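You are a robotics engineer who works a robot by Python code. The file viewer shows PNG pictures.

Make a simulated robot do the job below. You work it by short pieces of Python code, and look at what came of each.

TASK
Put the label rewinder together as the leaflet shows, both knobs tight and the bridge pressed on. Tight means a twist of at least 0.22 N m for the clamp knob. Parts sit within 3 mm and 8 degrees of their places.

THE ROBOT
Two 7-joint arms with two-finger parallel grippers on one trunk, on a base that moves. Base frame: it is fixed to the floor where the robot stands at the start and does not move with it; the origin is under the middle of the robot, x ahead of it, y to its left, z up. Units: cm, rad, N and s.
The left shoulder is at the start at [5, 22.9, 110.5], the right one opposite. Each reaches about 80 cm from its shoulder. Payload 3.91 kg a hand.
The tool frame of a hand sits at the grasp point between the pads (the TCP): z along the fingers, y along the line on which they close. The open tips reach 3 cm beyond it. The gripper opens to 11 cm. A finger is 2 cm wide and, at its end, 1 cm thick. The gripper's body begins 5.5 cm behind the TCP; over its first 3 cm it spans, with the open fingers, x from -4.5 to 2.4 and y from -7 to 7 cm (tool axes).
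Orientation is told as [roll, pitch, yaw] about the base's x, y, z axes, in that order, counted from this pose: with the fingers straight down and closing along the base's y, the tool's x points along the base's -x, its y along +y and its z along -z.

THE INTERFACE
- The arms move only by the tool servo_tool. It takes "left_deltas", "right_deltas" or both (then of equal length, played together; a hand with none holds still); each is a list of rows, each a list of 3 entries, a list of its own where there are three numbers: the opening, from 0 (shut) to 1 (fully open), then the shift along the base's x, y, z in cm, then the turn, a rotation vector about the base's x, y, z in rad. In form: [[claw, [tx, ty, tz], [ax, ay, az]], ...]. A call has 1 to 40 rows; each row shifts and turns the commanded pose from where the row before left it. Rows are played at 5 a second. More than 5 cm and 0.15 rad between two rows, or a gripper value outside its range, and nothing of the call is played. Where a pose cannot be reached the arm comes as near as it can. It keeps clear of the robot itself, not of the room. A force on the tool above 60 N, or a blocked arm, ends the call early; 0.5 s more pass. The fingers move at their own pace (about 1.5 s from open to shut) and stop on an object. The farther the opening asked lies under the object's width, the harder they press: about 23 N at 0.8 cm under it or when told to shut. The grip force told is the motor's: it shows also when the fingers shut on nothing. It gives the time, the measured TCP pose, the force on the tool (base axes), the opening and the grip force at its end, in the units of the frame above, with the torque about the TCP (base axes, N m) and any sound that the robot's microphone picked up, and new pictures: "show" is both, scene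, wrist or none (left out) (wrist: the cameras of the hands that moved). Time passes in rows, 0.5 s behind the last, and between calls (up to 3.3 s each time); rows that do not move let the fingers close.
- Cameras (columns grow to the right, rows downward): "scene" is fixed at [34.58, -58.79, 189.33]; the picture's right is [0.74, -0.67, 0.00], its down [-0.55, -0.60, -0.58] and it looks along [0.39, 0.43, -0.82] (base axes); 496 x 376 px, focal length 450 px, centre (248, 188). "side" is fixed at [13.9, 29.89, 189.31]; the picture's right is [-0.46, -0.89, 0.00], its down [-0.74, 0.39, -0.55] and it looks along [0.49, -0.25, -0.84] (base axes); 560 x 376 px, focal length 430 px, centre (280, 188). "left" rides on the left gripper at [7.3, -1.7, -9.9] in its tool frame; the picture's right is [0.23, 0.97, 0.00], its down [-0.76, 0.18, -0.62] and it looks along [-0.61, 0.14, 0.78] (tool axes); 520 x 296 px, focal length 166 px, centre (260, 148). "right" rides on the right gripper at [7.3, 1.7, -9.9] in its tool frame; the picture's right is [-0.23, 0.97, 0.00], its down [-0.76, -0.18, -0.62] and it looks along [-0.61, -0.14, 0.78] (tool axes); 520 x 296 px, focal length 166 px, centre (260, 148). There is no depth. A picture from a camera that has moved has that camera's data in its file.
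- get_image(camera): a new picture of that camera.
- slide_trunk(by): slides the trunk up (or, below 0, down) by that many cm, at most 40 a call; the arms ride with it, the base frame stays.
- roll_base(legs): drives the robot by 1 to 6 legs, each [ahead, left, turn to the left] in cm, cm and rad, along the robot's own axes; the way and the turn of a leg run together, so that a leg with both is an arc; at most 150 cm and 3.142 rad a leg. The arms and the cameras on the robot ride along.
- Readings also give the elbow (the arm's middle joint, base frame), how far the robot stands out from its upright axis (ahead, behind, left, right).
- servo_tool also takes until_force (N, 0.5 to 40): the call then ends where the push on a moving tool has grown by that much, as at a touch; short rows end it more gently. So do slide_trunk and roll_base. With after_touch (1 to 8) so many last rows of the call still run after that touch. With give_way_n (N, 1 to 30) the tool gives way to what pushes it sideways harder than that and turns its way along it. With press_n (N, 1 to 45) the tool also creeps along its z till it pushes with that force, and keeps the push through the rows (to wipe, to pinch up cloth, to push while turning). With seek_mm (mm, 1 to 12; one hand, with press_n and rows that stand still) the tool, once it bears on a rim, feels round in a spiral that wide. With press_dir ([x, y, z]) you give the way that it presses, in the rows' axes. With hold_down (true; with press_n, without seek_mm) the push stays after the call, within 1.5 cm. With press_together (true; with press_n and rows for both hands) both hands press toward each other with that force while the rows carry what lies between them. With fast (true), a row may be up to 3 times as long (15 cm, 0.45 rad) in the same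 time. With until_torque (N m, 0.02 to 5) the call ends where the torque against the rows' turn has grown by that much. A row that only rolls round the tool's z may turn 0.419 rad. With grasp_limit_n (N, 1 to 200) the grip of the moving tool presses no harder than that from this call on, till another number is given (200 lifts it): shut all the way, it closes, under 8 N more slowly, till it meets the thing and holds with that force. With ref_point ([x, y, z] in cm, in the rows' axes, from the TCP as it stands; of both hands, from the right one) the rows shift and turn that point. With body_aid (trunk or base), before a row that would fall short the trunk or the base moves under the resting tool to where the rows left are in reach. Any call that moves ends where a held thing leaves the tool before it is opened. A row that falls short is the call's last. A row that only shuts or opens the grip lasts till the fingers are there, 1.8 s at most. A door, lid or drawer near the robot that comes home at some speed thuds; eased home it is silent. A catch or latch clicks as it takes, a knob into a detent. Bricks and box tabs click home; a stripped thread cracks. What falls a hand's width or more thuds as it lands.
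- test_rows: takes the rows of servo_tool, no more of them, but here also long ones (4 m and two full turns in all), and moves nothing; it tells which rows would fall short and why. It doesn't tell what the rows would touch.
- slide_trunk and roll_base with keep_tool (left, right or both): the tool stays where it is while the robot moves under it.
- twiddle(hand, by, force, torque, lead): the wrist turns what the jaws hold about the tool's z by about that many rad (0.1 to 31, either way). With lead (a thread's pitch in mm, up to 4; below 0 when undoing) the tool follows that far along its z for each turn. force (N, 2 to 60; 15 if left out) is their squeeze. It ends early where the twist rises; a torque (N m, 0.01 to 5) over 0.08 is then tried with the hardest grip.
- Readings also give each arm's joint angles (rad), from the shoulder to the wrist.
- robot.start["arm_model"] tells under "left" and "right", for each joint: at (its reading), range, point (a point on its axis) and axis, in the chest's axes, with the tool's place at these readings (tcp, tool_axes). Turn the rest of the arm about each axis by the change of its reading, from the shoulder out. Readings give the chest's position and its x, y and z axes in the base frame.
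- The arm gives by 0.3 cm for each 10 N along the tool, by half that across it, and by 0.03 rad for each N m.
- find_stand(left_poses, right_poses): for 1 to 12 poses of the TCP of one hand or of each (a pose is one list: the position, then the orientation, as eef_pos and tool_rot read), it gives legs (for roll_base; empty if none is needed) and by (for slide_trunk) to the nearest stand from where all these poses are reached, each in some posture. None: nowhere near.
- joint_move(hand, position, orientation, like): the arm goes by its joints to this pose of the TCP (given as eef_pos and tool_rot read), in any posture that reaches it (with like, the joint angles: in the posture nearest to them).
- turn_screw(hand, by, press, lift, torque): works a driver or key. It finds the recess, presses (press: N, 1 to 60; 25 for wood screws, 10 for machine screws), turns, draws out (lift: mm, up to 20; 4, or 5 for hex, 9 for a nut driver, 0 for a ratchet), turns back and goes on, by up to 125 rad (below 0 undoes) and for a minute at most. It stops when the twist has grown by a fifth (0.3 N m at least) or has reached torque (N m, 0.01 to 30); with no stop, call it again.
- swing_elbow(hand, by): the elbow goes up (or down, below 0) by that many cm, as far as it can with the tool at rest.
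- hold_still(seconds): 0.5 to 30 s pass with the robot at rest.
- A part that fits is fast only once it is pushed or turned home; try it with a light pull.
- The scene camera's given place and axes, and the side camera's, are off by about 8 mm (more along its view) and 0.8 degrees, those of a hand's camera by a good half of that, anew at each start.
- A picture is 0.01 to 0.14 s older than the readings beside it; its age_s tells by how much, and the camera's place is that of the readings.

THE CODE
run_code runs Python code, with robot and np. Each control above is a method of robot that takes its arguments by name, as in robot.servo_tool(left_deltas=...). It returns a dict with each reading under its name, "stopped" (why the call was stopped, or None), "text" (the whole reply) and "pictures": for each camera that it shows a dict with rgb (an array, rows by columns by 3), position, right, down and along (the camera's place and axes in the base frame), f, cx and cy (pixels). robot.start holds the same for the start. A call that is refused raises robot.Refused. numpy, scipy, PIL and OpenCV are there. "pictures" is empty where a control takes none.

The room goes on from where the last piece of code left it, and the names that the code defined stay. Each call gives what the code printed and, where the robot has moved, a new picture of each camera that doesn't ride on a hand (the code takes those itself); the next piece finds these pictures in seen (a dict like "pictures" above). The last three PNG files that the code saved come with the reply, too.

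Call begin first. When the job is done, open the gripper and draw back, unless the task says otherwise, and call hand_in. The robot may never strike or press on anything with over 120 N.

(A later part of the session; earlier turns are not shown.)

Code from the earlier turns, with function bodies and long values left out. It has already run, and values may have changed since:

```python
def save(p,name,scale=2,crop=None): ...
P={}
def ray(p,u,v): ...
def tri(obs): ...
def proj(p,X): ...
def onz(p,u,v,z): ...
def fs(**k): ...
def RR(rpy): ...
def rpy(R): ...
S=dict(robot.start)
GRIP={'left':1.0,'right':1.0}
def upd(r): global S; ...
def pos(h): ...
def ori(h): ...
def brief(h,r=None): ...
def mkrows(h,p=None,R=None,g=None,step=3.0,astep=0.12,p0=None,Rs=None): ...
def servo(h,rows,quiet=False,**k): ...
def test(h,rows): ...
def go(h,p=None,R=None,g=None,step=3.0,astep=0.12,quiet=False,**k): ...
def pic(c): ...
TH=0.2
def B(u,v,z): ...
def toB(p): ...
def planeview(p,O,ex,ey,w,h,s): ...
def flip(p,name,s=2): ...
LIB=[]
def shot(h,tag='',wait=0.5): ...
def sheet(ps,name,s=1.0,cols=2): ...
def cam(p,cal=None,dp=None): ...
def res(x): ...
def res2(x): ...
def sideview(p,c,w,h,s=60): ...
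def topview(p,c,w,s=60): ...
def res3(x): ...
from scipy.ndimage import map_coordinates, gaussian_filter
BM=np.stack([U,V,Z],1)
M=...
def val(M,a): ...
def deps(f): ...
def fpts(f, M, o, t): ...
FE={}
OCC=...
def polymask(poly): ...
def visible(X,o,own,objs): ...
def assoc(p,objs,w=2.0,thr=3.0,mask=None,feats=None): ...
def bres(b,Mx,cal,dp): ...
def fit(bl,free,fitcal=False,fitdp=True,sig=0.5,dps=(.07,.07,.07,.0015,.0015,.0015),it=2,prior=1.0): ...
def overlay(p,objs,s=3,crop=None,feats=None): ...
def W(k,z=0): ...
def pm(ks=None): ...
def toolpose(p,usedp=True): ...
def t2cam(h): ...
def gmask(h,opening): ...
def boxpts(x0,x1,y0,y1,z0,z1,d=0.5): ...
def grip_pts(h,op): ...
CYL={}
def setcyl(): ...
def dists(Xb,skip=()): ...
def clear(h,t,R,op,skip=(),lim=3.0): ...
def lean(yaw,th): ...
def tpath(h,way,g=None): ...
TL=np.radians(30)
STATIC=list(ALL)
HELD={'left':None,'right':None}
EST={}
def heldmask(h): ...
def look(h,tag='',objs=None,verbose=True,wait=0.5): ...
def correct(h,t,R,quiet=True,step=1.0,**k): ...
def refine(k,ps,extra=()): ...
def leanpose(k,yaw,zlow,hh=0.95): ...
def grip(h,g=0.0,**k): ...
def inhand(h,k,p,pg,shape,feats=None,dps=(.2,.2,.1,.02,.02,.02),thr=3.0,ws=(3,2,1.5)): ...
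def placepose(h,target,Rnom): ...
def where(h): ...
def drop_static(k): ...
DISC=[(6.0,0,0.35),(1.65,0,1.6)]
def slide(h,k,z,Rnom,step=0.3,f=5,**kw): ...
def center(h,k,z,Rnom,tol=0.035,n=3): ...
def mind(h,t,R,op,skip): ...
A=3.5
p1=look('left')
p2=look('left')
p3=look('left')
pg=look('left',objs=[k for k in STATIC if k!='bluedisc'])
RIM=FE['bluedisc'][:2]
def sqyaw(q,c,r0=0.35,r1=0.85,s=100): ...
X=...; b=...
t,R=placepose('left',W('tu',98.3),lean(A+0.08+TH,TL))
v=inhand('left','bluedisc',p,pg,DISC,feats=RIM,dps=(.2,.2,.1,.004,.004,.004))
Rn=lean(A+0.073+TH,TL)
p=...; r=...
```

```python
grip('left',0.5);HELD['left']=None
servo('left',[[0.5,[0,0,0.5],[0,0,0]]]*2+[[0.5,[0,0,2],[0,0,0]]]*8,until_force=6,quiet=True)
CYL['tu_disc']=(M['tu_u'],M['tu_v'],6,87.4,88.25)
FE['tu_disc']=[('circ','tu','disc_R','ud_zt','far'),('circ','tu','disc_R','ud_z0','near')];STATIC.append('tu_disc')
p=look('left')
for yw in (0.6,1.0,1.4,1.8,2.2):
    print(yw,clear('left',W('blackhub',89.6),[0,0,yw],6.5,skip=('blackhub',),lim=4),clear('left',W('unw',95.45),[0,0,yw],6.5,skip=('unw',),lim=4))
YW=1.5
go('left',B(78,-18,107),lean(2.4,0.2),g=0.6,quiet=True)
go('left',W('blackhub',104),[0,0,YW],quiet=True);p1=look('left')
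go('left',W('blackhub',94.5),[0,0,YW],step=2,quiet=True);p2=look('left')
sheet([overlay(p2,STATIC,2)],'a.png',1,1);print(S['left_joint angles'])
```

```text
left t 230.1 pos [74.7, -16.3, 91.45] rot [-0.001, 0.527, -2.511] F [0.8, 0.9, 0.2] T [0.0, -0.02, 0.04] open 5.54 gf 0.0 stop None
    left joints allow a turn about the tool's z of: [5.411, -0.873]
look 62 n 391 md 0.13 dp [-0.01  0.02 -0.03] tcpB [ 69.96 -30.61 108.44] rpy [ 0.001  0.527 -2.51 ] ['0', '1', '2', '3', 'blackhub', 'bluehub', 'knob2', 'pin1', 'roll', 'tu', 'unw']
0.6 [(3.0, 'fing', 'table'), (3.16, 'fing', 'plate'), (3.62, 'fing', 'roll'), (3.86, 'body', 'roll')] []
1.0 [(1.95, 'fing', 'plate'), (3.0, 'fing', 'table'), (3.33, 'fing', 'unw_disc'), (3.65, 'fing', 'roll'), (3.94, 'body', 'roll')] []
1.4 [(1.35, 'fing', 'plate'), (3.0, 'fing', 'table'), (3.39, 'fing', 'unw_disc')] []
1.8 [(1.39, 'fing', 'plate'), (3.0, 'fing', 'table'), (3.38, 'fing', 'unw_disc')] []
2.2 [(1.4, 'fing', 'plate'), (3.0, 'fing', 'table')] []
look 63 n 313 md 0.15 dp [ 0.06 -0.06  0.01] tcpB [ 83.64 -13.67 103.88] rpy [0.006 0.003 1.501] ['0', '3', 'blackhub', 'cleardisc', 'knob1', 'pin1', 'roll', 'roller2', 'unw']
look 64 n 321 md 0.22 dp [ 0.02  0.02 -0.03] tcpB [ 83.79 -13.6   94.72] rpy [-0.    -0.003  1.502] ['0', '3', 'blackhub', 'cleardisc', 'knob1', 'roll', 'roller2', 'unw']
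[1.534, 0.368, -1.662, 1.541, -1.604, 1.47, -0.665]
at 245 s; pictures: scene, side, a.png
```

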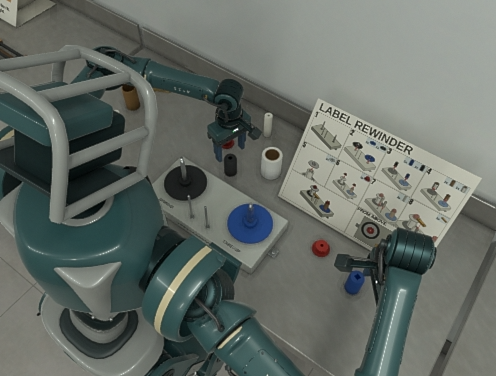

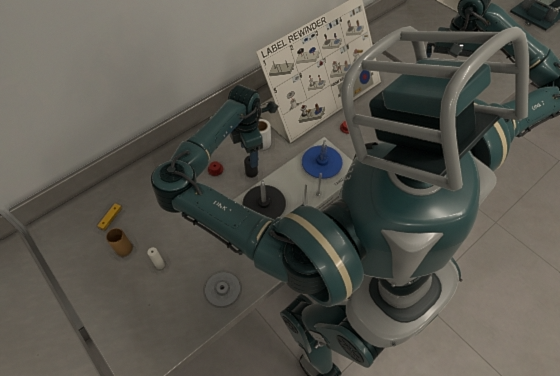

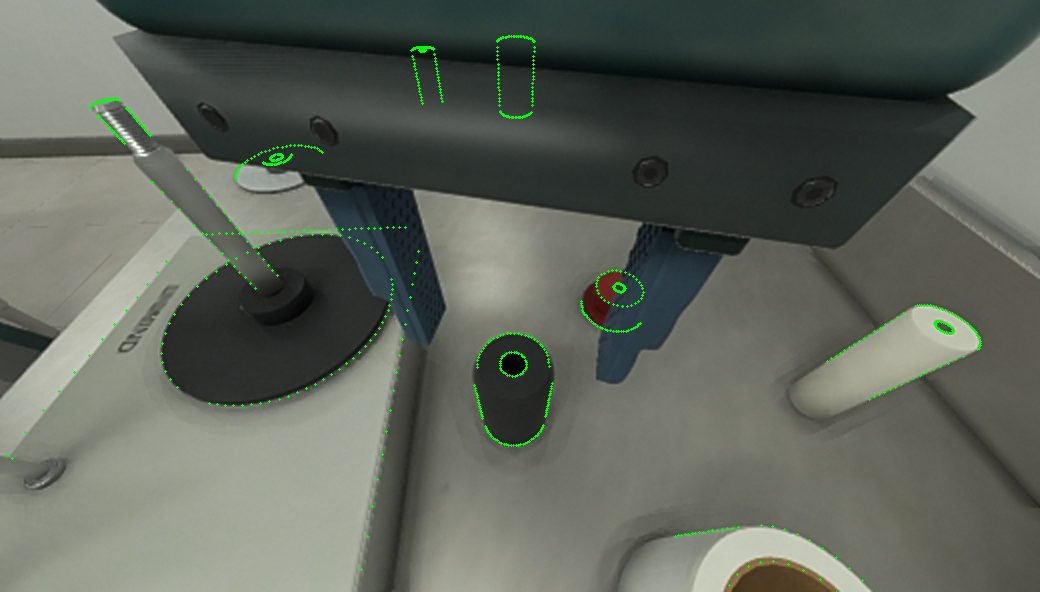

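```python
def settle(h,t,R,tol=0.06,n=3,f=4,objs=None):
    for i in range(n):
        r=correct(h,t,R,step=0.6,until_force=f);p=look(h,verbose=False,objs=objs);e=(EST[h][0]-t)@BM
        print('settle err',e.round(3),'rpy',rpy(EST[h][1]).round(3),'md')
        if np.linalg.norm(e[:2])<tol or r['stopped']: break
    return p
MAN=[(1.92,0,6.4)]
p=settle('left',W('blackhub',89.6),[0,0,YW])
grip('left',0.0);pg=look('left',objs=[k for k in STATIC if k!='blackhub']);drop_static('blackhub')
TIGHT=(.2,.2,.08,.01,.01,.004)
inhand('left','blackhub',pg,pg,MAN,dps=TIGHT)
servo('left',[[0,[0,0,0.5],[0,0,0]]]*4+[[0,[0,0,2],[0,0,0]]]*8,quiet=True)
p=look('left');v=inhand('left','blackhub',p,pg,MAN,dps=TIGHT)
Rn=RR([0,0,YW]);t,R=placepose('left',W('unw',100.5),Rn)
go('left',t,R,step=2,quiet=True);p=look('left');v=inhand('left','blackhub',p,pg,MAN,dps=TIGHT);print(where('left'),M['unw_u'],M['unw_v'])
sheet([overlay(p,STATIC,2),overlay(v,['blackhub'],2)],'a.png',1,1)
```

```text
settle err [-0.065 -0.136  0.017] rpy [-0.009  0.001  1.496] md
settle err [-0.005 -0.03   0.04 ] rpy [0.003 0.003 1.495] md
left t 250.1 pos [84.78, 3.25, 89.69] rot [0.008, 0.0, 1.496] F [0.0, -0.3, 0.2] T [-0.01, 0.01, -0.01] open 3.83 gf 22.6 stop None
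    left joints allow a turn about the tool's z of: [2.269, -3.665]
look 67 n 136 md 0.10 dp [ 0.01 -0.01 -0.  ] tcpB [ 83.74 -13.7   89.62] rpy [0.006 0.001 1.498] ['roll', 'roller2', 'unw']
inhand blackhub n 74 md 0.12 dp [-0.042  0.023  0.02   0.    -0.004 -0.   ] o [-0.026  0.005  6.046] a [ 0.001  0.002 -1.   ]
look 68 n 304 md 0.16 dp [ 0.12 -0.01 -0.04] tcpB [ 83.66 -13.65 107.66] rpy [0.009 0.001 1.496] ['0', '3', 'cleardisc', 'knob1', 'pin1', 'roll', 'roller2', 'unw']
inhand blackhub n 74 md 0.13 dp [-0.048  0.01   0.033 -0.    -0.003 -0.   ] o [-0.041 -0.001  6.059] a [ 0.001  0.003 -1.   ]
look 69 n 186 md 0.12 dp [0.02 0.02 0.01] tcpB [ 70.51  -8.33 106.34] rpy [0.005 0.    1.504] ['0', '1', '3', 'knob1', 'roller2', 'unw']
inhand blackhub n 74 md 0.13 dp [-0.055  0.046  0.012  0.002 -0.001 -0.   ] o [-0.003 -0.012  6.037] a [-0.001  0.005 -1.   ]
(array([ 70.491,  -8.322, 100.307]), array([0.001, 0.002, 1.   ]), 0.006) 70.49899421723528 -8.241939561511089
at 256 s; pictures: scene, side, a.png
```

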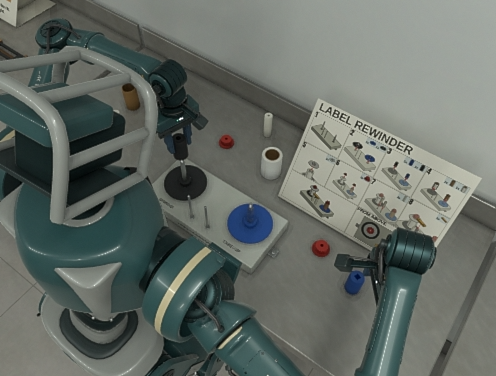

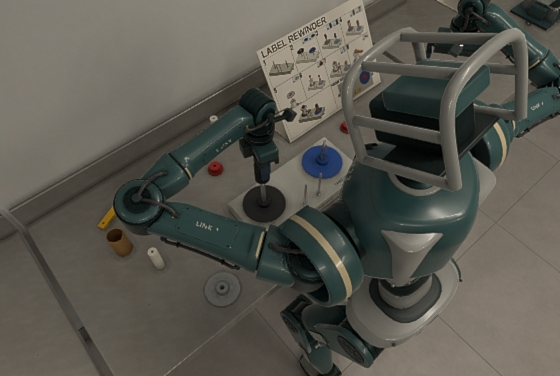

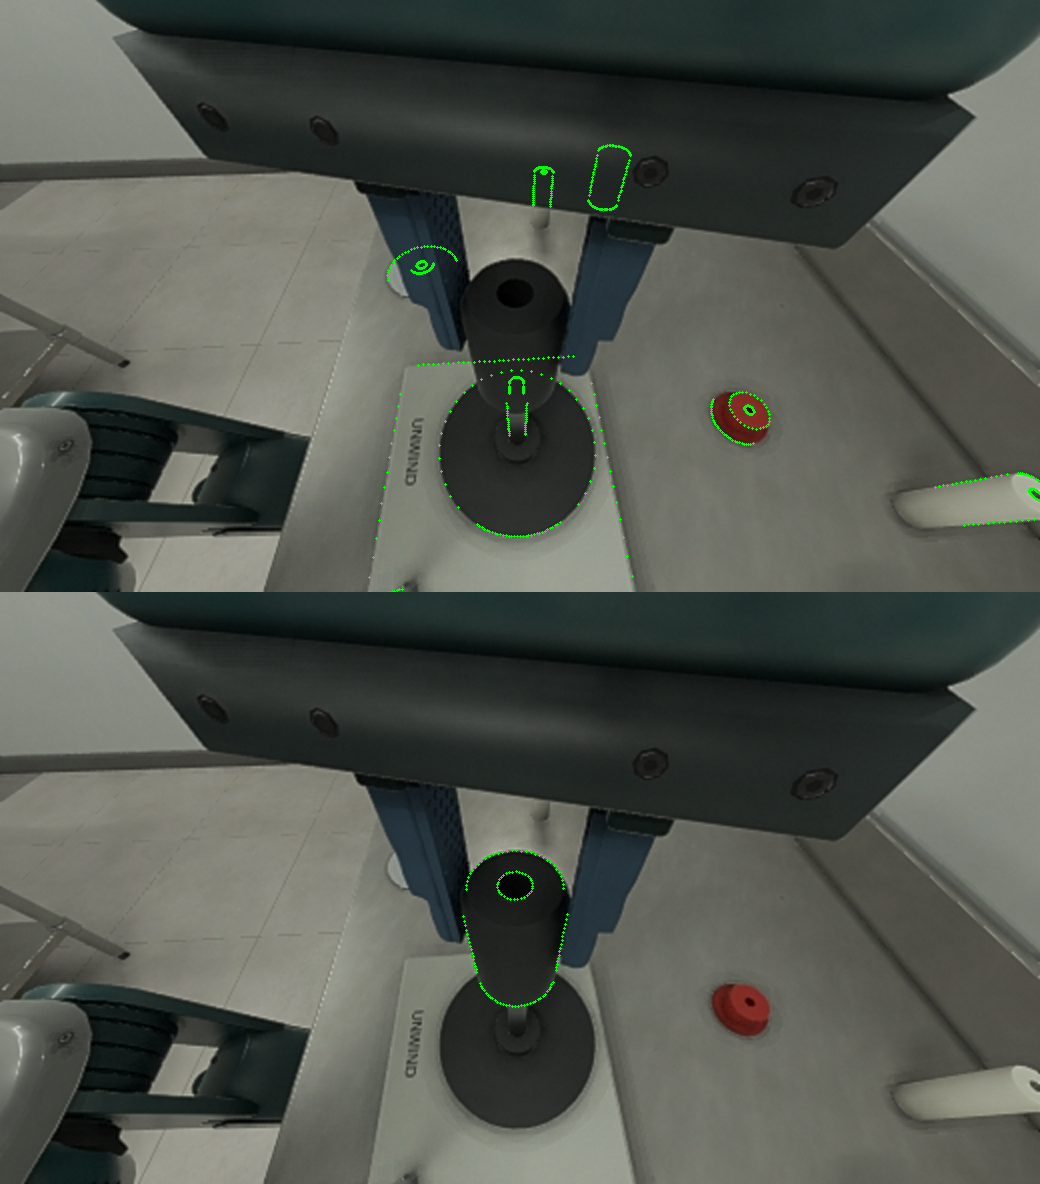

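```python
def down(h,d,step=0.3,f=6,gw=2):
    n=int(np.ceil(d/step));k=dict(until_force=f)
    if gw: k['give_way_n']=gw
    r=servo(h,[[GRIP[h],[0,0,-d/n],[0,0,0]]]*n,quiet=True,**k);p=look(h,verbose=False);print('down ->',where(h),'F',S[h+'_wrist_force'],'T',S[h+'_ft_torque']);return r,p
def insert(h,k,Rn,ztip,zseat,zsh=None):
    r,p=slide(h,k,ztip-1.2,Rn,step=0.25,f=4)
    if r['stopped']: return r,p
    p=center(h,k,ztip-1.35,Rn,tol=0.06,n=2)
    r,p=down(h,2.0,0.15)
    if r['stopped']: return r,p
    r,p=down(h,where(h)[0][2]-zseat-0.6)
    if r['stopped']: return r,p
    return down(h,1.5,0.12,5,0)
r,p=insert('left','unw',Rn,99.03,89.44)
sheet([overlay(p,STATIC,2)],'a.png',1,1)
```

```text
left t 258.8 pos [70.89, 5.84, 103.87] rot [0.005, 0.0, 1.504] F [-0.3, 0.3, -0.6] T [0.0, 0.01, 0.01] open 3.83 gf 23.4 stop None
    left joints allow a turn about the tool's z of: [2.618, -3.316]
look 70 n 161 md 0.11 dp [-0.03  0.04 -0.01] tcpB [ 70.68  -8.34 103.9 ] rpy [0.005 0.002 1.504] ['0', '1', '3', 'knob1', 'roller2', 'unw']
   -> (array([70.659, -8.338, 97.865]), array([0.001, 0.003, 1.   ]), 0.006) F [-0.1, 0.4, -1.8]
center err [-0.016  0.034] z 97.68 axis [-0.005 -0.003] yaw -0.003 [0.5, 0.4, -0.5]
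down -> (array([70.53 , -8.238, 95.745]), array([-0.005, -0.003,  1.   ]), -0.003) F [0.3, -0.2, -0.6] T [-0.03, -0.03, 0.01]
down -> (array([70.517, -8.236, 89.905]), array([-0.006, -0.002,  1.   ]), -0.001) F [0.2, 0.6, -1.4] T [-0.03, 0.0, -0.02]
left t 271.0 pos [70.79, 5.88, 95.66] rot [-0.002, -0.006, 1.497] F [1.2, -0.6, 0.1] T [-0.05, -0.02, -0.02] open 3.83 gf 22.6 stop stopped in row 6 (left hand): the force on the tool changed by as much as was asked; the commanded pose now lies on the row's line, as far along as the tool got
    left joints allow a turn about the tool's z of: [2.618, -3.316] | stopped in row 6 (left hand): the force on the tool changed by as much as was asked; the commanded pose now lies on the row's line, as far along as the tool got
down -> (array([70.505, -8.243, 89.601]), array([-0.006, -0.001,  1.   ]), -0.001) F [0.0, -1.0, 0.3] T [-0.05, 0.01, 0.01]
at 271 s; pictures: scene, side, a.png
```

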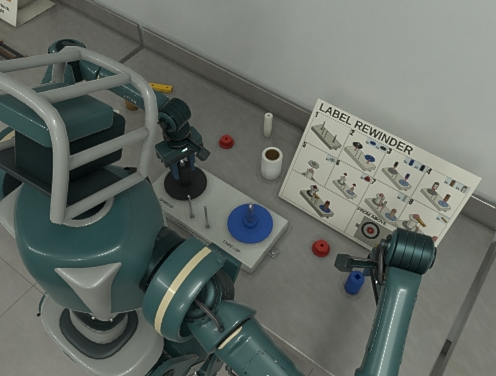

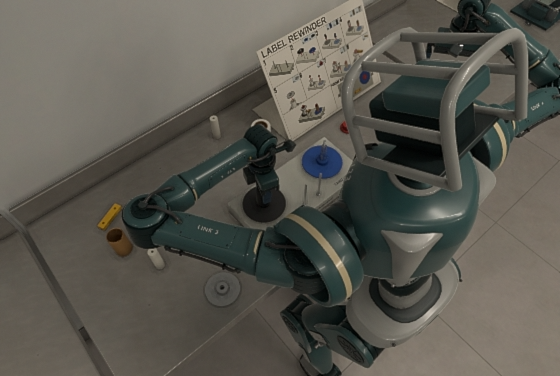

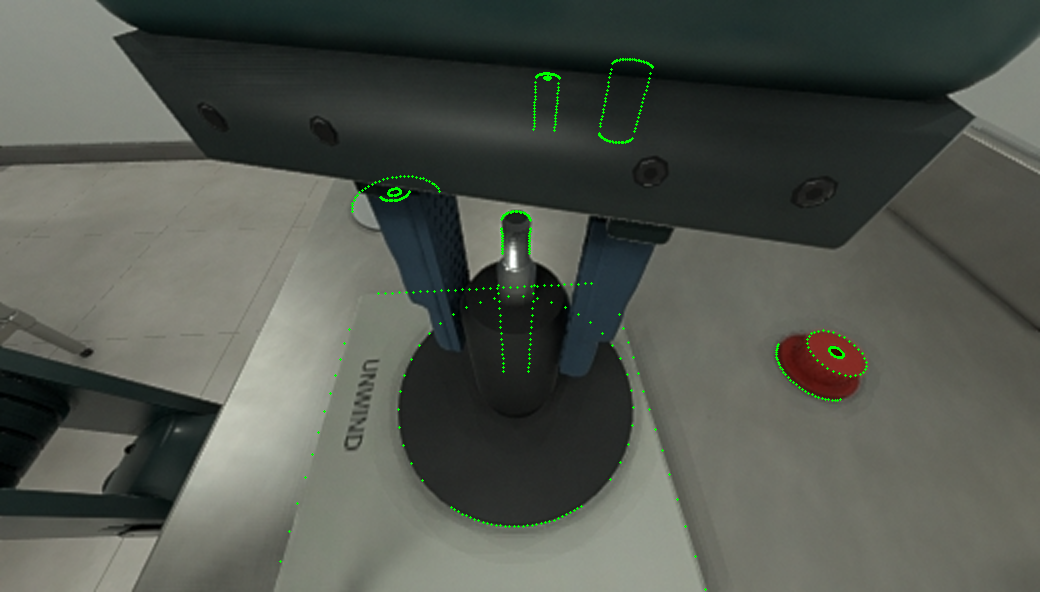

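```python
def release(h,g,up,first=0.5):
    grip(h,g,quiet=True);HELD[h]=None
    n=int(np.ceil((up-1)/2));return servo(h,[[g,[0,0,0.5],[0,0,0]]]*2+[[g,[0,0,(up-1)/n],[0,0,0]]]*n,until_force=6,quiet=True)
release('left',0.6,11)
M['um_z']=95.85
FE['unw']=[('side','unw','man_r',90.0,94.8),('circ','unw','man_t','um_z','far'),('side','unw','tip_r',('unw_z',-1.2),('unw_z',-.2)),('circ','unw','tip_r','unw_z','far')]
OCC['unw_m']=('man_r',88.0,95.9);M['unw_m_u']=M['unw_u'];M['unw_m_v']=M['unw_v']
def visible(X,o,own,objs):
    ok=np.ones(len(X),bool)
    for k,(r,za,zb) in OCC.items():
        if k==own or (k not in objs and k not in STATIC and not k.endswith('_m')) or k==own+'_m': continue
        c=np.array([M[k+'_u'],M[k+'_v']]);r=val(M,r)+0.35;za=val(M,za);zb=val(M,zb)+0.2
        d=o-X;t0=np.clip((za-X[:,2])/d[:,2],0,1);t1=np.clip((zb-X[:,2])/d[:,2],0,1)
        t=np.clip(((c-X[:,:2])*d[:,:2]).sum(1)/(d[:,:2]**2).sum(1),t0,t1)
        ok&=~((np.linalg.norm(X[:,:2]+t[:,None]*d[:,:2]-c,axis=1)<r)&(t1>0))
    if own not in('plate','unw','tu','pin1','pin2'):
        d=o-X;t=(M['pl_z']-X[:,2])/d[:,2];Y=X+t[:,None]*d
        ok&=~((t>0)&(Y[:,0]>60.3)&(Y[:,0]<78.1)&(Y[:,1]>-38.1)&(Y[:,1]<-0.5))
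    if own=='plate':
        for k in('unw','tu'):
            d=o-X;t=(88.2-X[:,2])/d[:,2];Y=X+t[:,None]*d;ok&=np.hypot(Y[:,0]-M[k+'_u'],Y[:,1]-M[k+'_v'])>6.3
    return ok
CYL['unw_m']=(M['unw_u'],M['unw_v'],1.92,88,95.9)
p=look('left');bl=assoc(p,['unw']);print(fit(bl,['um_z'],fitdp=False),M['um_z'])
go('left',B(72,8,108),[0,0,1.2],quiet=True)
YW=-0.9
go('right',W('bluehub',104),[0,0,YW],g=0.6,quiet=True);p1=look('right')
go('right',W('bluehub',97)+4*np.array([np.cos(YW),np.sin(YW),0]),[0,0,YW],step=2,quiet=True);p2=look('right')
go('right',W('bluehub',94),[0,0,YW],step=2,quiet=True);p3=look('right')
print([round(sqyaw(cam(x),W('bluehub',M['bl_z'])),3) for x in(p1,p2,p3,LIB[0],LIB[1])])
sheet([topview(p,W('bluehub',M['bl_z']),5,100) for p in(p1,p2,p3)],'a.png',1,3)
sheet([overlay(p3,STATIC,2)],'b.png',1,1);print(S['right_joint angles'])
```

```text
look 75 n 275 md 0.12 dp [-0.04 -0.02 -0.05] tcpB [ 70.35  -8.26 106.65] rpy [ 0.    -0.006  1.495] ['0', '1', '3', 'cleardisc', 'knob1', 'roller2', 'unw']
(35, 0.37499999960637337, {'um_z': np.float64(0.08734835673055644)}) 95.87141210550853
look 76 n 64 md 0.13 dp [ 0.03 -0.   -0.01] tcpB [ 73.66 -59.89 103.85] rpy [ 0.003 -0.002 -0.9  ] ['bluehub', 'knob2']
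look 77 n 65 md 0.34 dp [ 0.02 -0.08 -0.06] tcpB [ 75.51 -63.71  97.02] rpy [ 0.004 -0.002 -0.899] ['bluehub']
look 78 n 78 md 0.11 dp [-0.07 -0.08 -0.01] tcpB [ 73.67 -60.25  93.84] rpy [ 0.004 -0.002 -0.9  ] ['bluehub', 'knob2']
[np.float64(-0.334), np.float64(-0.345), np.float64(-0.356), np.float64(-0.355), np.float64(-0.338)]
[1.623, 1.447, -1.796, 1.937, -1.63, 1.405, -1.546]
at 284 s; pictures: scene, side, a.png, b.png
```

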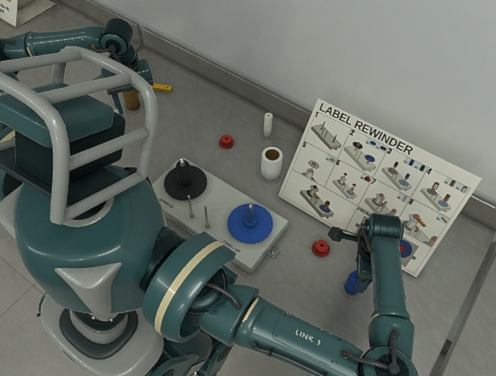

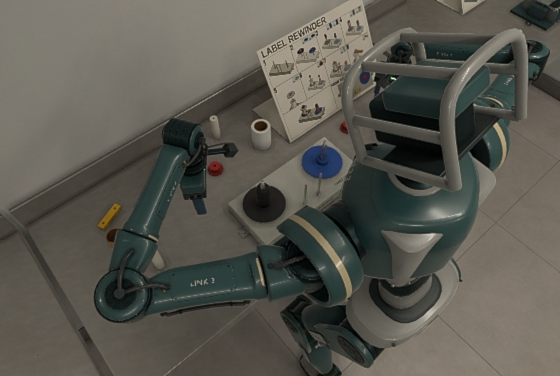

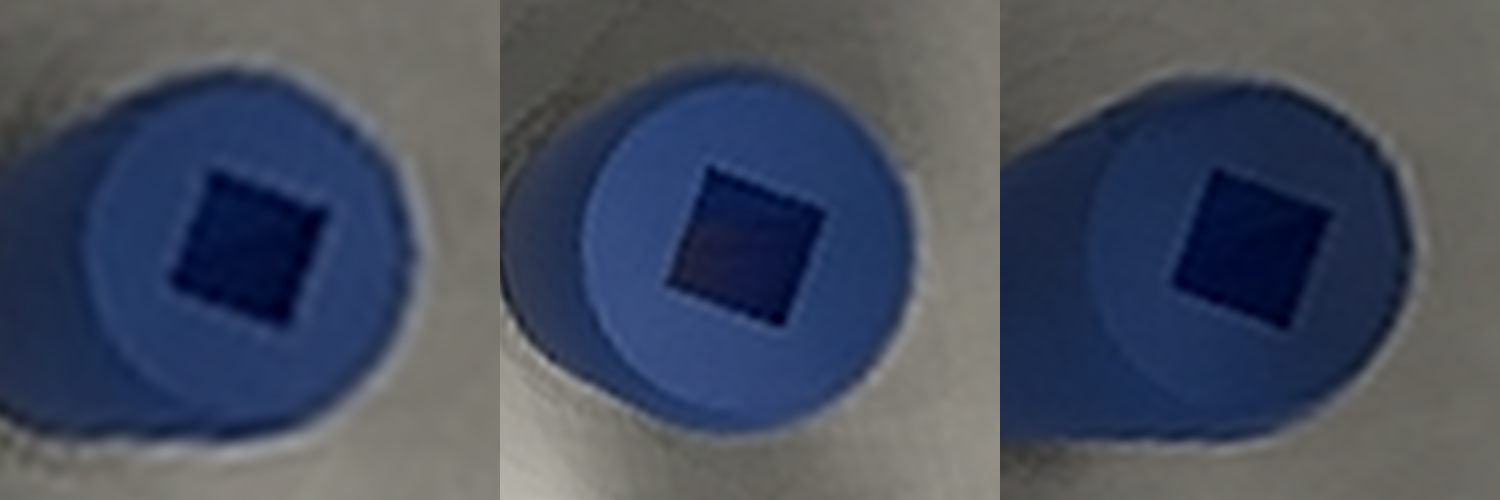

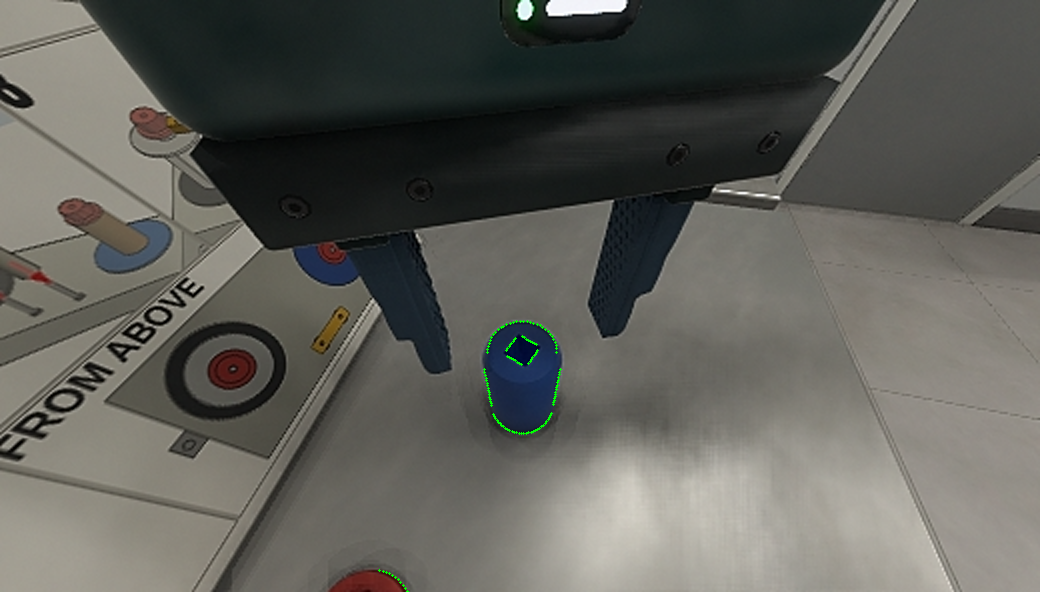

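```python
M['bluehub_yaw']=-0.348
YW=TH-0.348-np.pi/2
print(clear('right',W('bluehub',89.6),[0,0,YW],6.6,skip=('bluehub',),lim=5))
go('right',W('bluehub',94),[0,0,YW],quiet=True);look('right')
p=settle('right',W('bluehub',89.6),[0,0,YW])
grip('right',0.0);pg=look('right');drop_static('bluehub')
inhand('right','bluehub',pg,pg,MAN,dps=TIGHT)
servo('right',[[0,[0,0,0.5],[0,0,0]]]*4+[[0,[0,0,2],[0,0,0]]]*8,quiet=True)
p=look('right');v=inhand('right','bluehub',p,pg,MAN,dps=TIGHT);y1=sqyaw(cam(v),W('bluehub',M['bl_z']))
Rn=RR([0,0,YW+0.017-y1]);t,R=placepose('right',W('tu',99.5),Rn)
go('right',t+[0,0,1],R,step=2,quiet=True);p=look('right');v=inhand('right','bluehub',p,pg,MAN,dps=TIGHT);y2=sqyaw(cam(v),W('bluehub',M['bl_z']));print(y1,y2,where('right'),M['tu_u'],M['tu_v'])
sheet([overlay(p,STATIC,2),overlay(v,['bluehub'],2)],'a.png',1,1)
sheet([topview(cam(x),W('bluehub',M['bl_z']),5,100) for x in(pg,v)],'b.png',1,2)
```

```text
[(3.0, 'fing', 'table')]
look 79 n 69 md 0.12 dp [-0.04 -0.09 -0.01] tcpB [ 73.72 -60.05  94.04] rpy [-0.005 -0.005 -1.722] ['bluehub']
settle err [-0.013 -0.081 -0.013] rpy [ 0.001  0.003 -1.721] md
settle err [-0.008 -0.029 -0.014] rpy [-0.     0.003 -1.72 ] md
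right t 291.9 pos [84.27, -44.15, 89.62] rot [-0.002, 0.003, -1.721] F [-0.5, 0.2, -0.2] T [-0.02, 0.02, 0.0] open 3.86 gf 23.0 stop None
    right joints allow a turn about the tool's z of: [3.665, -2.269]
look 82 n 65 md 0.12 dp [-0.04 -0.05 -0.  ] tcpB [ 73.71 -60.07  89.6 ] rpy [ 0.     0.003 -1.721] ['bluehub']
inhand bluehub n 63 md 0.12 dp [-0.012 -0.023 -0.016 -0.002  0.001  0.   ] o [ 0.035 -0.023  5.984] a [ 0.    -0.001 -1.   ]
look 83 n 0 md 0.00 dp [0. 0. 0.] tcpB [ 73.87 -59.95 107.69] rpy [-0.001  0.003 -1.721] []
inhand bluehub n 67 md 0.12 dp [ 0.006  0.009  0.008  0.    -0.001 -0.   ] o [-0.002 -0.037  6.007] a [ 0.003  0.001 -1.   ]
look 84 n 143 md 0.21 dp [ 0.03 -0.04 -0.01] tcpB [ 70.74 -30.28 106.5 ] rpy [-0.001  0.003 -1.322] ['0', '1', 'pin2', 'roll', 'tu']
inhand bluehub n 67 md 0.12 dp [ 0.004  0.006 -0.001  0.001 -0.002 -0.   ] o [ 0.001 -0.036  5.999] a [ 0.004  0.002 -1.   ]
-0.37776861417874114 -0.38985079306761516 (array([ 70.704, -30.262, 100.498]), array([0.002, 0.001, 1.   ]), 0.051) 70.8831815702947 -30.251458604970864
at 300 s; pictures: scene, side, a.png, b.png
```

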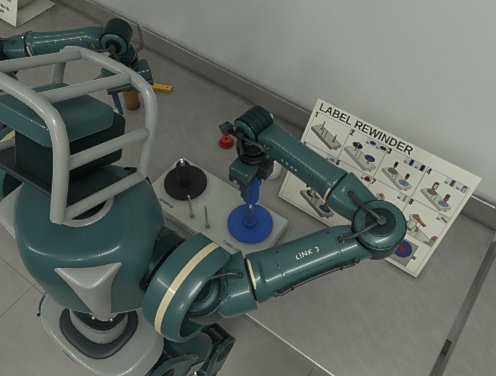

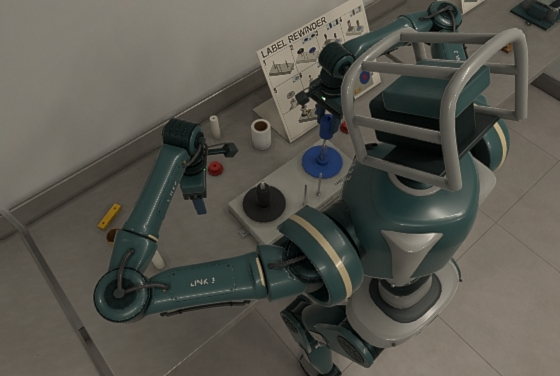

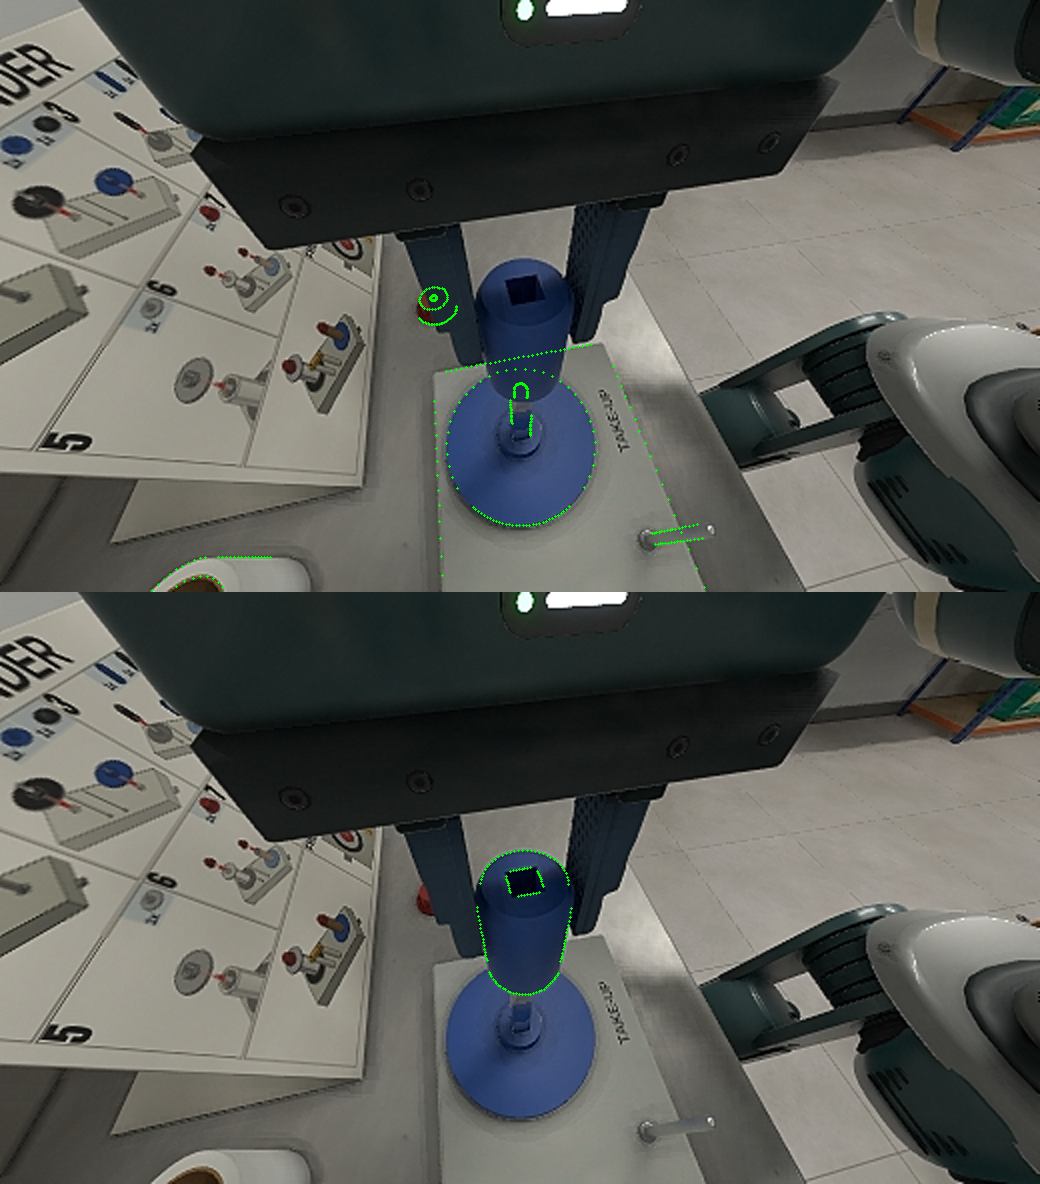

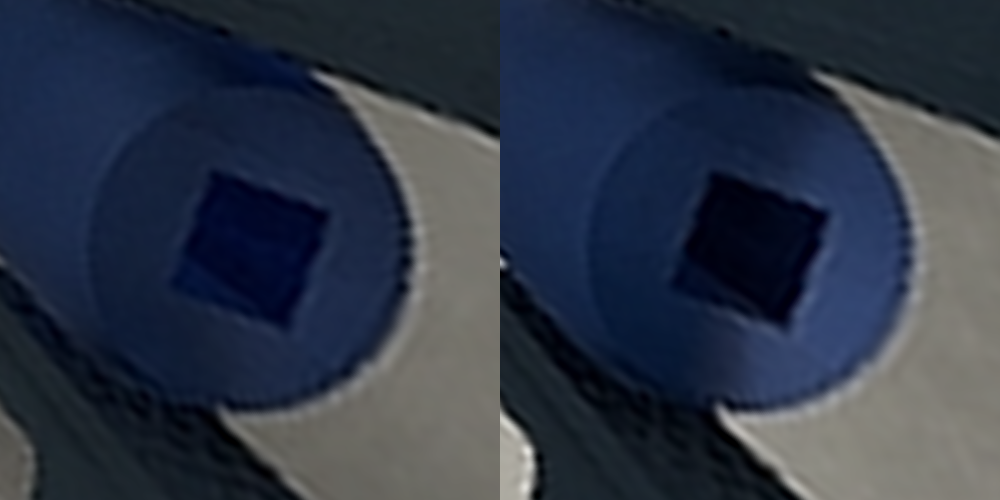

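```python
print(toB(np.array(S['right_elbow'])))
M['bluehub_yaw']=-0.342
v=inhand('right','bluehub',p,pg,MAN,dps=TIGHT)
Rn=RR([0,0,YW+0.359])
center('right','tu',98.3,Rn,tol=0.1,n=2)
r,p=insert('right','tu',Rn,97.59,89.48)
sheet([overlay(p,STATIC,2)],'a.png',1,1)
```

```text
[ 65.51  -59.878 123.71 ]
inhand bluehub n 67 md 0.12 dp [ 0.004  0.005 -0.002  0.001 -0.002  0.   ] o [ 0.002 -0.037  5.997] a [ 0.004  0.002 -1.   ]
center err [ 0.049 -0.139] z 98.26 axis [ 0.003 -0.001] yaw 0.021 [0.7, 0.3, -1.3]
center err [0.058 0.011] z 98.30 axis [ 0.002 -0.001] yaw 0.021 [0.5, 0.7, -1.4]
right t 305.3 pos [75.44, -15.44, 102.48] rot [0.01, 0.0, -1.358] F [-0.2, 1.0, -1.1] T [0.01, -0.01, -0.03] open 3.86 gf 23.4 stop None
    right joints allow a turn about the tool's z of: [3.142, -2.793]
look 87 n 138 md 0.24 dp [-0.   -0.01  0.02] tcpB [ 70.86 -30.13 102.45] rpy [ 0.011  0.003 -1.358] ['0', '1', 'pin2', 'roll', 'tu']
   -> (array([ 70.894, -30.109,  96.454]), array([-0.01,  0.  ,  1.  ]), 0.02) F [-0.4, 0.5, -0.3]
center err [-0.029  0.011] z 96.28 axis [ 0.003 -0.   ] yaw 0.011 [-0.6, -0.4, -1.4]
down -> (array([ 70.856, -30.232,  94.245]), array([ 0.003, -0.001,  1.   ]), 0.012) F [-1.1, -0.3, -0.4] T [0.02, 0.02, 0.01]
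down -> (array([ 70.848, -30.248,  90.046]), array([0.005, 0.   , 1.   ]), 0.012) F [-0.7, 0.5, -1.0] T [0.02, -0.01, -0.03]
right t 316.2 pos [75.47, -15.61, 95.64] rot [-0.002, 0.003, -1.366] F [-0.1, -0.2, 1.4] T [-0.02, -0.02, 0.02] open 3.85 gf 22.7 stop stopped in row 7 (right hand): the force on the tool changed by as much as was asked; the commanded pose now lies on the row's line, as far along as the tool got
    right joints allow a turn about the tool's z of: [3.142, -2.793] | stopped in row 7 (right hand): the force on the tool changed by as much as was asked; the commanded pose now lies on the row's line, as far along as the tool got
down -> (array([ 70.864, -30.198,  89.62 ]), array([ 0.004, -0.001,  1.   ]), 0.012) F [-0.8, 0.2, 0.7] T [-0.01, -0.02, -0.03]
at 317 s; pictures: scene, side, a.png
```

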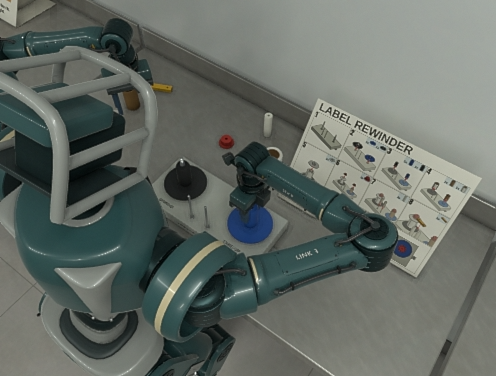

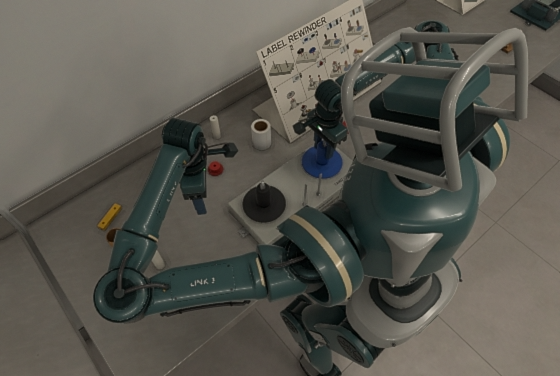

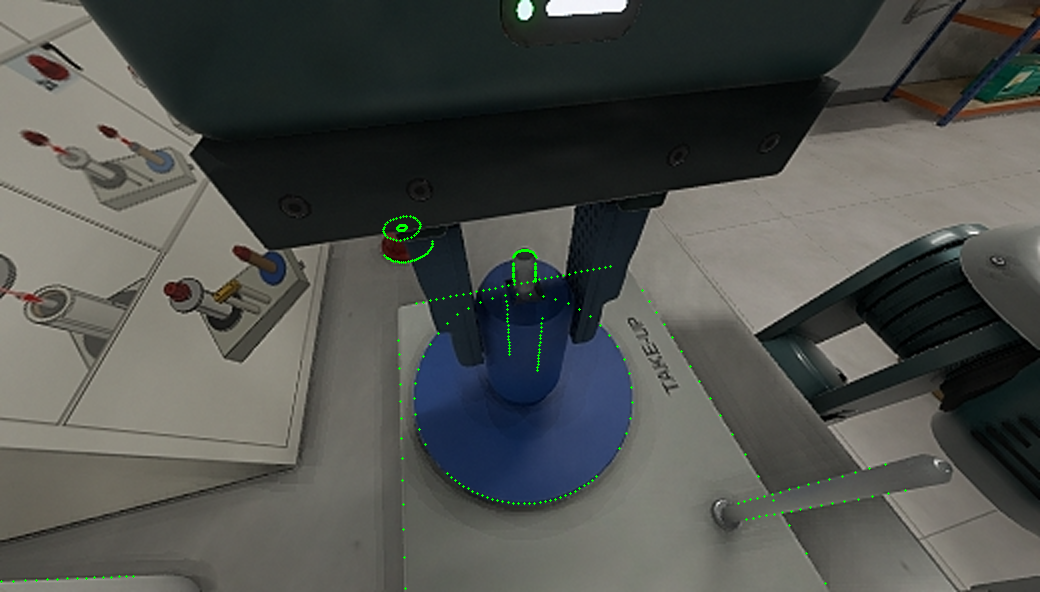

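```python
release('right',0.6,11)
FE['tu']=[('side','tu','man_r',90.0,94.8),('circ','tu','man_t','um_z','far'),('side','tu','tip_r',('tu_z',-1.0),('tu_z',-.2)),('circ','tu','tip_r','tu_z','far')]
OCC['tu_m']=('man_r',88.0,95.9);M['tu_m_u']=M['tu_u'];M['tu_m_v']=M['tu_v'];CYL['tu_m']=(M['tu_u'],M['tu_v'],1.92,88,95.9)
p=look('right')
def sh(i,x,y): return (cam(LIB[i]),520-((x%728)+.5)/1.4,296-((y%414)+.5)/1.4)
for nm,o in dict(BL=[sh(0,193,307),sh(7,1076,634),sh(20,281,312),sh(23,970,707),sh(3,974,774)],BR=[sh(20,522,255),sh(21,1357,261),sh(23,1174,648)],TL=[sh(0,40,57),sh(18,642,580),(P['scene'],270+243/5,90+42/5)]).items():
    x,e=tri(o);print(nm,toB(x),e)
for h,yws in(('right',(-1.6,-1.2,-0.9,-0.6,-0.3)),('left',(-0.4,0,0.4,0.8,1.2))):
    for yw in yws:
        t=W('roll',91.3);t2=W('unw',95.9)
        print(h,yw,[c for c in clear(h,t,[0,0,yw],8.2,skip=('roll',),lim=5) if c[2]!='table'][:3],tpath(h,[(t+[0,0,14],[0,0,yw]),(t,[0,0,yw]),(t+[0,0,18],[0,0,yw]),(t2+[0,0,13],[0,0,yw]),(t2,[0,0,yw])])[1][:100])
```

```text
look 92 n 209 md 0.21 dp [ 0.03 -0.08 -0.03] tcpB [ 70.84 -30.21 106.69] rpy [-0.001  0.003 -1.367] ['0', '1', '2', 'pin2', 'roll', 'tu']
BL [ 84.738 -29.953  84.185] [0.08, 0.13, 0.23, 0.07, 0.24]
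BR [ 85.864 -72.31   83.769] [0.29, 0.09, 0.21]
TL [ 95.652 -31.977 112.224] [1.1, 1.17, 1.96]
right -1.6 [(-0.42, 'back', 'leaf'), (0.55, 'body', 'leaf'), (2.45, 'wrist', 'leaf')] every row is in reach
right -1.2 [(1.56, 'back', 'leaf'), (2.24, 'body', 'leaf'), (2.54, 'wrist', 'leaf')] every row is in reach
right -0.9 [(1.94, 'back', 'leaf'), (2.09, 'body', 'leaf'), (3.34, 'fing', 'leaf')] every row is in reach
right -0.6 [(1.36, 'body', 'leaf'), (1.65, 'back', 'leaf'), (2.04, 'fing', 'leaf')] every row is in reach
right -0.3 [(0.27, 'body', 'leaf'), (0.82, 'back', 'leaf'), (0.86, 'fing', 'leaf')] every row is in reach
left -0.4 [(0.65, 'body', 'leaf'), (1.12, 'fing', 'leaf'), (1.18, 'back', 'leaf')] every row is in reach
left 0 [(-0.97, 'body', 'leaf'), (-0.35, 'back', 'leaf'), (0.52, 'fing', 'leaf')] every row is in reach
left 0.4 [(-0.13, 'body', 'leaf'), (0.16, 'back', 'leaf'), (0.26, 'fing', 'leaf')] every row is in reach
left 0.8 [(-0.33, 'body', 'leaf'), (0.5, 'back', 'leaf'), (0.59, 'fing', 'leaf')] every row is in reach
left 1.2 [(-0.2, 'back', 'leaf'), (0.72, 'body', 'leaf'), (2.05, 'fing', 'leaf')] every row is in reach
at 323 s; pictures: scene, side
```

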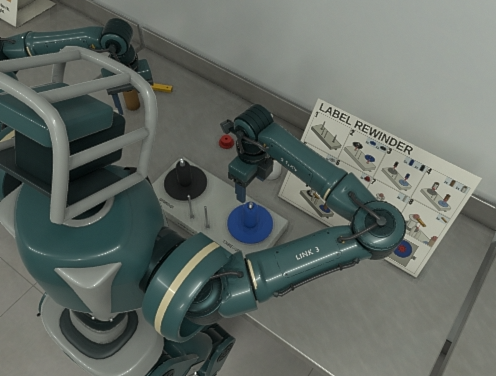

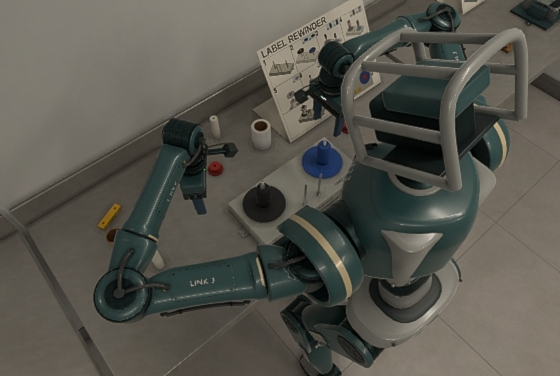

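```python
go('right',B(64,-64,108),[0,0,-0.9],quiet=True)
def leanpose2(k,yaw,ztcp,hh,th=TL):
    R=lean(yaw,th);hd=R[:,0].copy();hd[2]=0;hd/=np.linalg.norm(hd);return W(k,ztcp)-hh*hd,R
for yw in (1.8,2.1,2.4):
    t,R=leanpose2('roll',yw,90.7,0.6);t2,R2=leanpose2('unw',2.1,95.3,0.6)
    print(yw,[c for c in clear('left',t,R,8.2,lim=5) if c[2]!='table'][:6],tpath('left',[(t+[0,0,14],R),(t,R),(t+[0,0,18],R),(t2+[0,0,13],R2),(t2,R2)])[1][:100])
print(clear('left',t2,R2,8.2,lim=4))
```

```text
1.8 [(1.18, 'fing', 'roll'), (2.96, 'cam', 'leaf'), (3.6, 'body', 'roll'), (3.91, 'body', 'roller2'), (4.69, 'fing', 'leaf'), (4.77, 'back', 'roller2')] every row is in reach
2.1 [(1.18, 'fing', 'roll'), (3.31, 'fing', 'leaf'), (3.6, 'body', 'roll'), (3.9, 'cam', 'leaf')] every row is in reach
2.4 [(1.18, 'fing', 'roll'), (2.04, 'fing', 'leaf'), (3.6, 'body', 'roll'), (4.24, 'cam', 'leaf')] every row is in reach
[(2.18, 'fing', 'unw_m'), (2.27, 'body', 'unw'), (3.5, 'fing', 'unw'), (3.95, 'fing', 'unw_disc')]
at 326 s; pictures: scene, side
```

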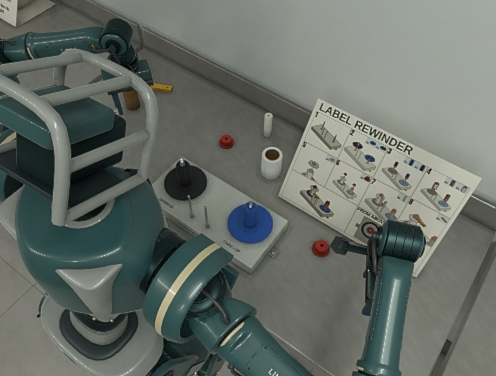

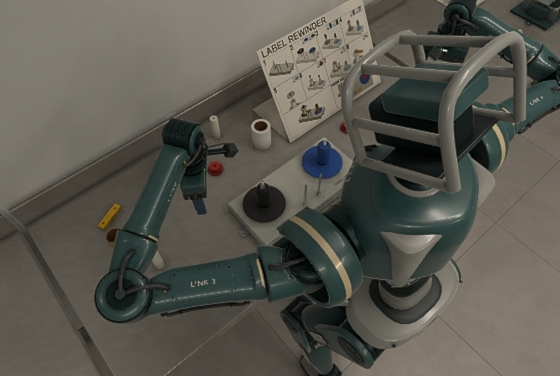

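```python
YW=2.05
tg,Rg=leanpose2('roll',YW,90.7,0.6)
go('left',B(82,-10,108),lean(1.8,0.3),g=0.76,quiet=True)
go('left',tg+[0,0,12],Rg,quiet=True,step=2);p1=look('left')
correct('left',tg+[0,0,5],Rg,until_force=4);p2=look('left')
p=settle('left',tg,Rg,tol=0.08)
grip('left',0.0,grasp_limit_n=15);grip('left',0.0);pg=look('left',objs=[k for k in STATIC if k!='roll'])
sheet([overlay(p2,STATIC,2),overlay(pg,STATIC,2)],'a.png',1,1)
```

```text
look 93 n 259 md 0.18 dp [-0.04 -0.04 -0.08] tcpB [ 90.4  -22.65 102.61] rpy [-0.001  0.522  2.048] ['0', '2', 'knob2', 'roll', 'tu']
look 94 n 281 md 0.29 dp [-0.02 -0.03  0.05] tcpB [ 90.59 -22.46  95.69] rpy [-0.002  0.522  2.047] ['0', '2', 'knob2', 'pin2', 'roll', 'roller2', 'tu']
settle err [-0.009  0.084  0.006] rpy [-0.003  0.529  2.052] md
settle err [0.001 0.091 0.011] rpy [-0.003  0.528  2.052] md
settle err [ 0.037 -0.032 -0.044] rpy [0.001 0.52  2.046] md
left t 340.3 pos [93.21, -4.05, 90.65] rot [0.002, 0.519, 2.045] F [-0.5, 0.2, 0.4] T [-0.01, -0.01, -0.01] open 5.8 gf 13.3 stop None
    left joints allow a turn about the tool's z of: [2.618, -3.316]
left t 340.6 pos [93.21, -4.05, 90.65] rot [0.002, 0.519, 2.045] F [0.4, 0.0, 0.1] T [0.01, 0.01, 0.0] open 5.8 gf 14.0 stop None
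    left joints allow a turn about the tool's z of: [2.618, -3.316]
look 98 n 140 md 0.22 dp [ 0.03 -0.06  0.02] tcpB [ 90.61 -22.53  90.66] rpy [0.001 0.52  2.047] ['0', '2', 'pin2', 'roller2', 'tu']
at 341 s; pictures: scene, side, a.png
```

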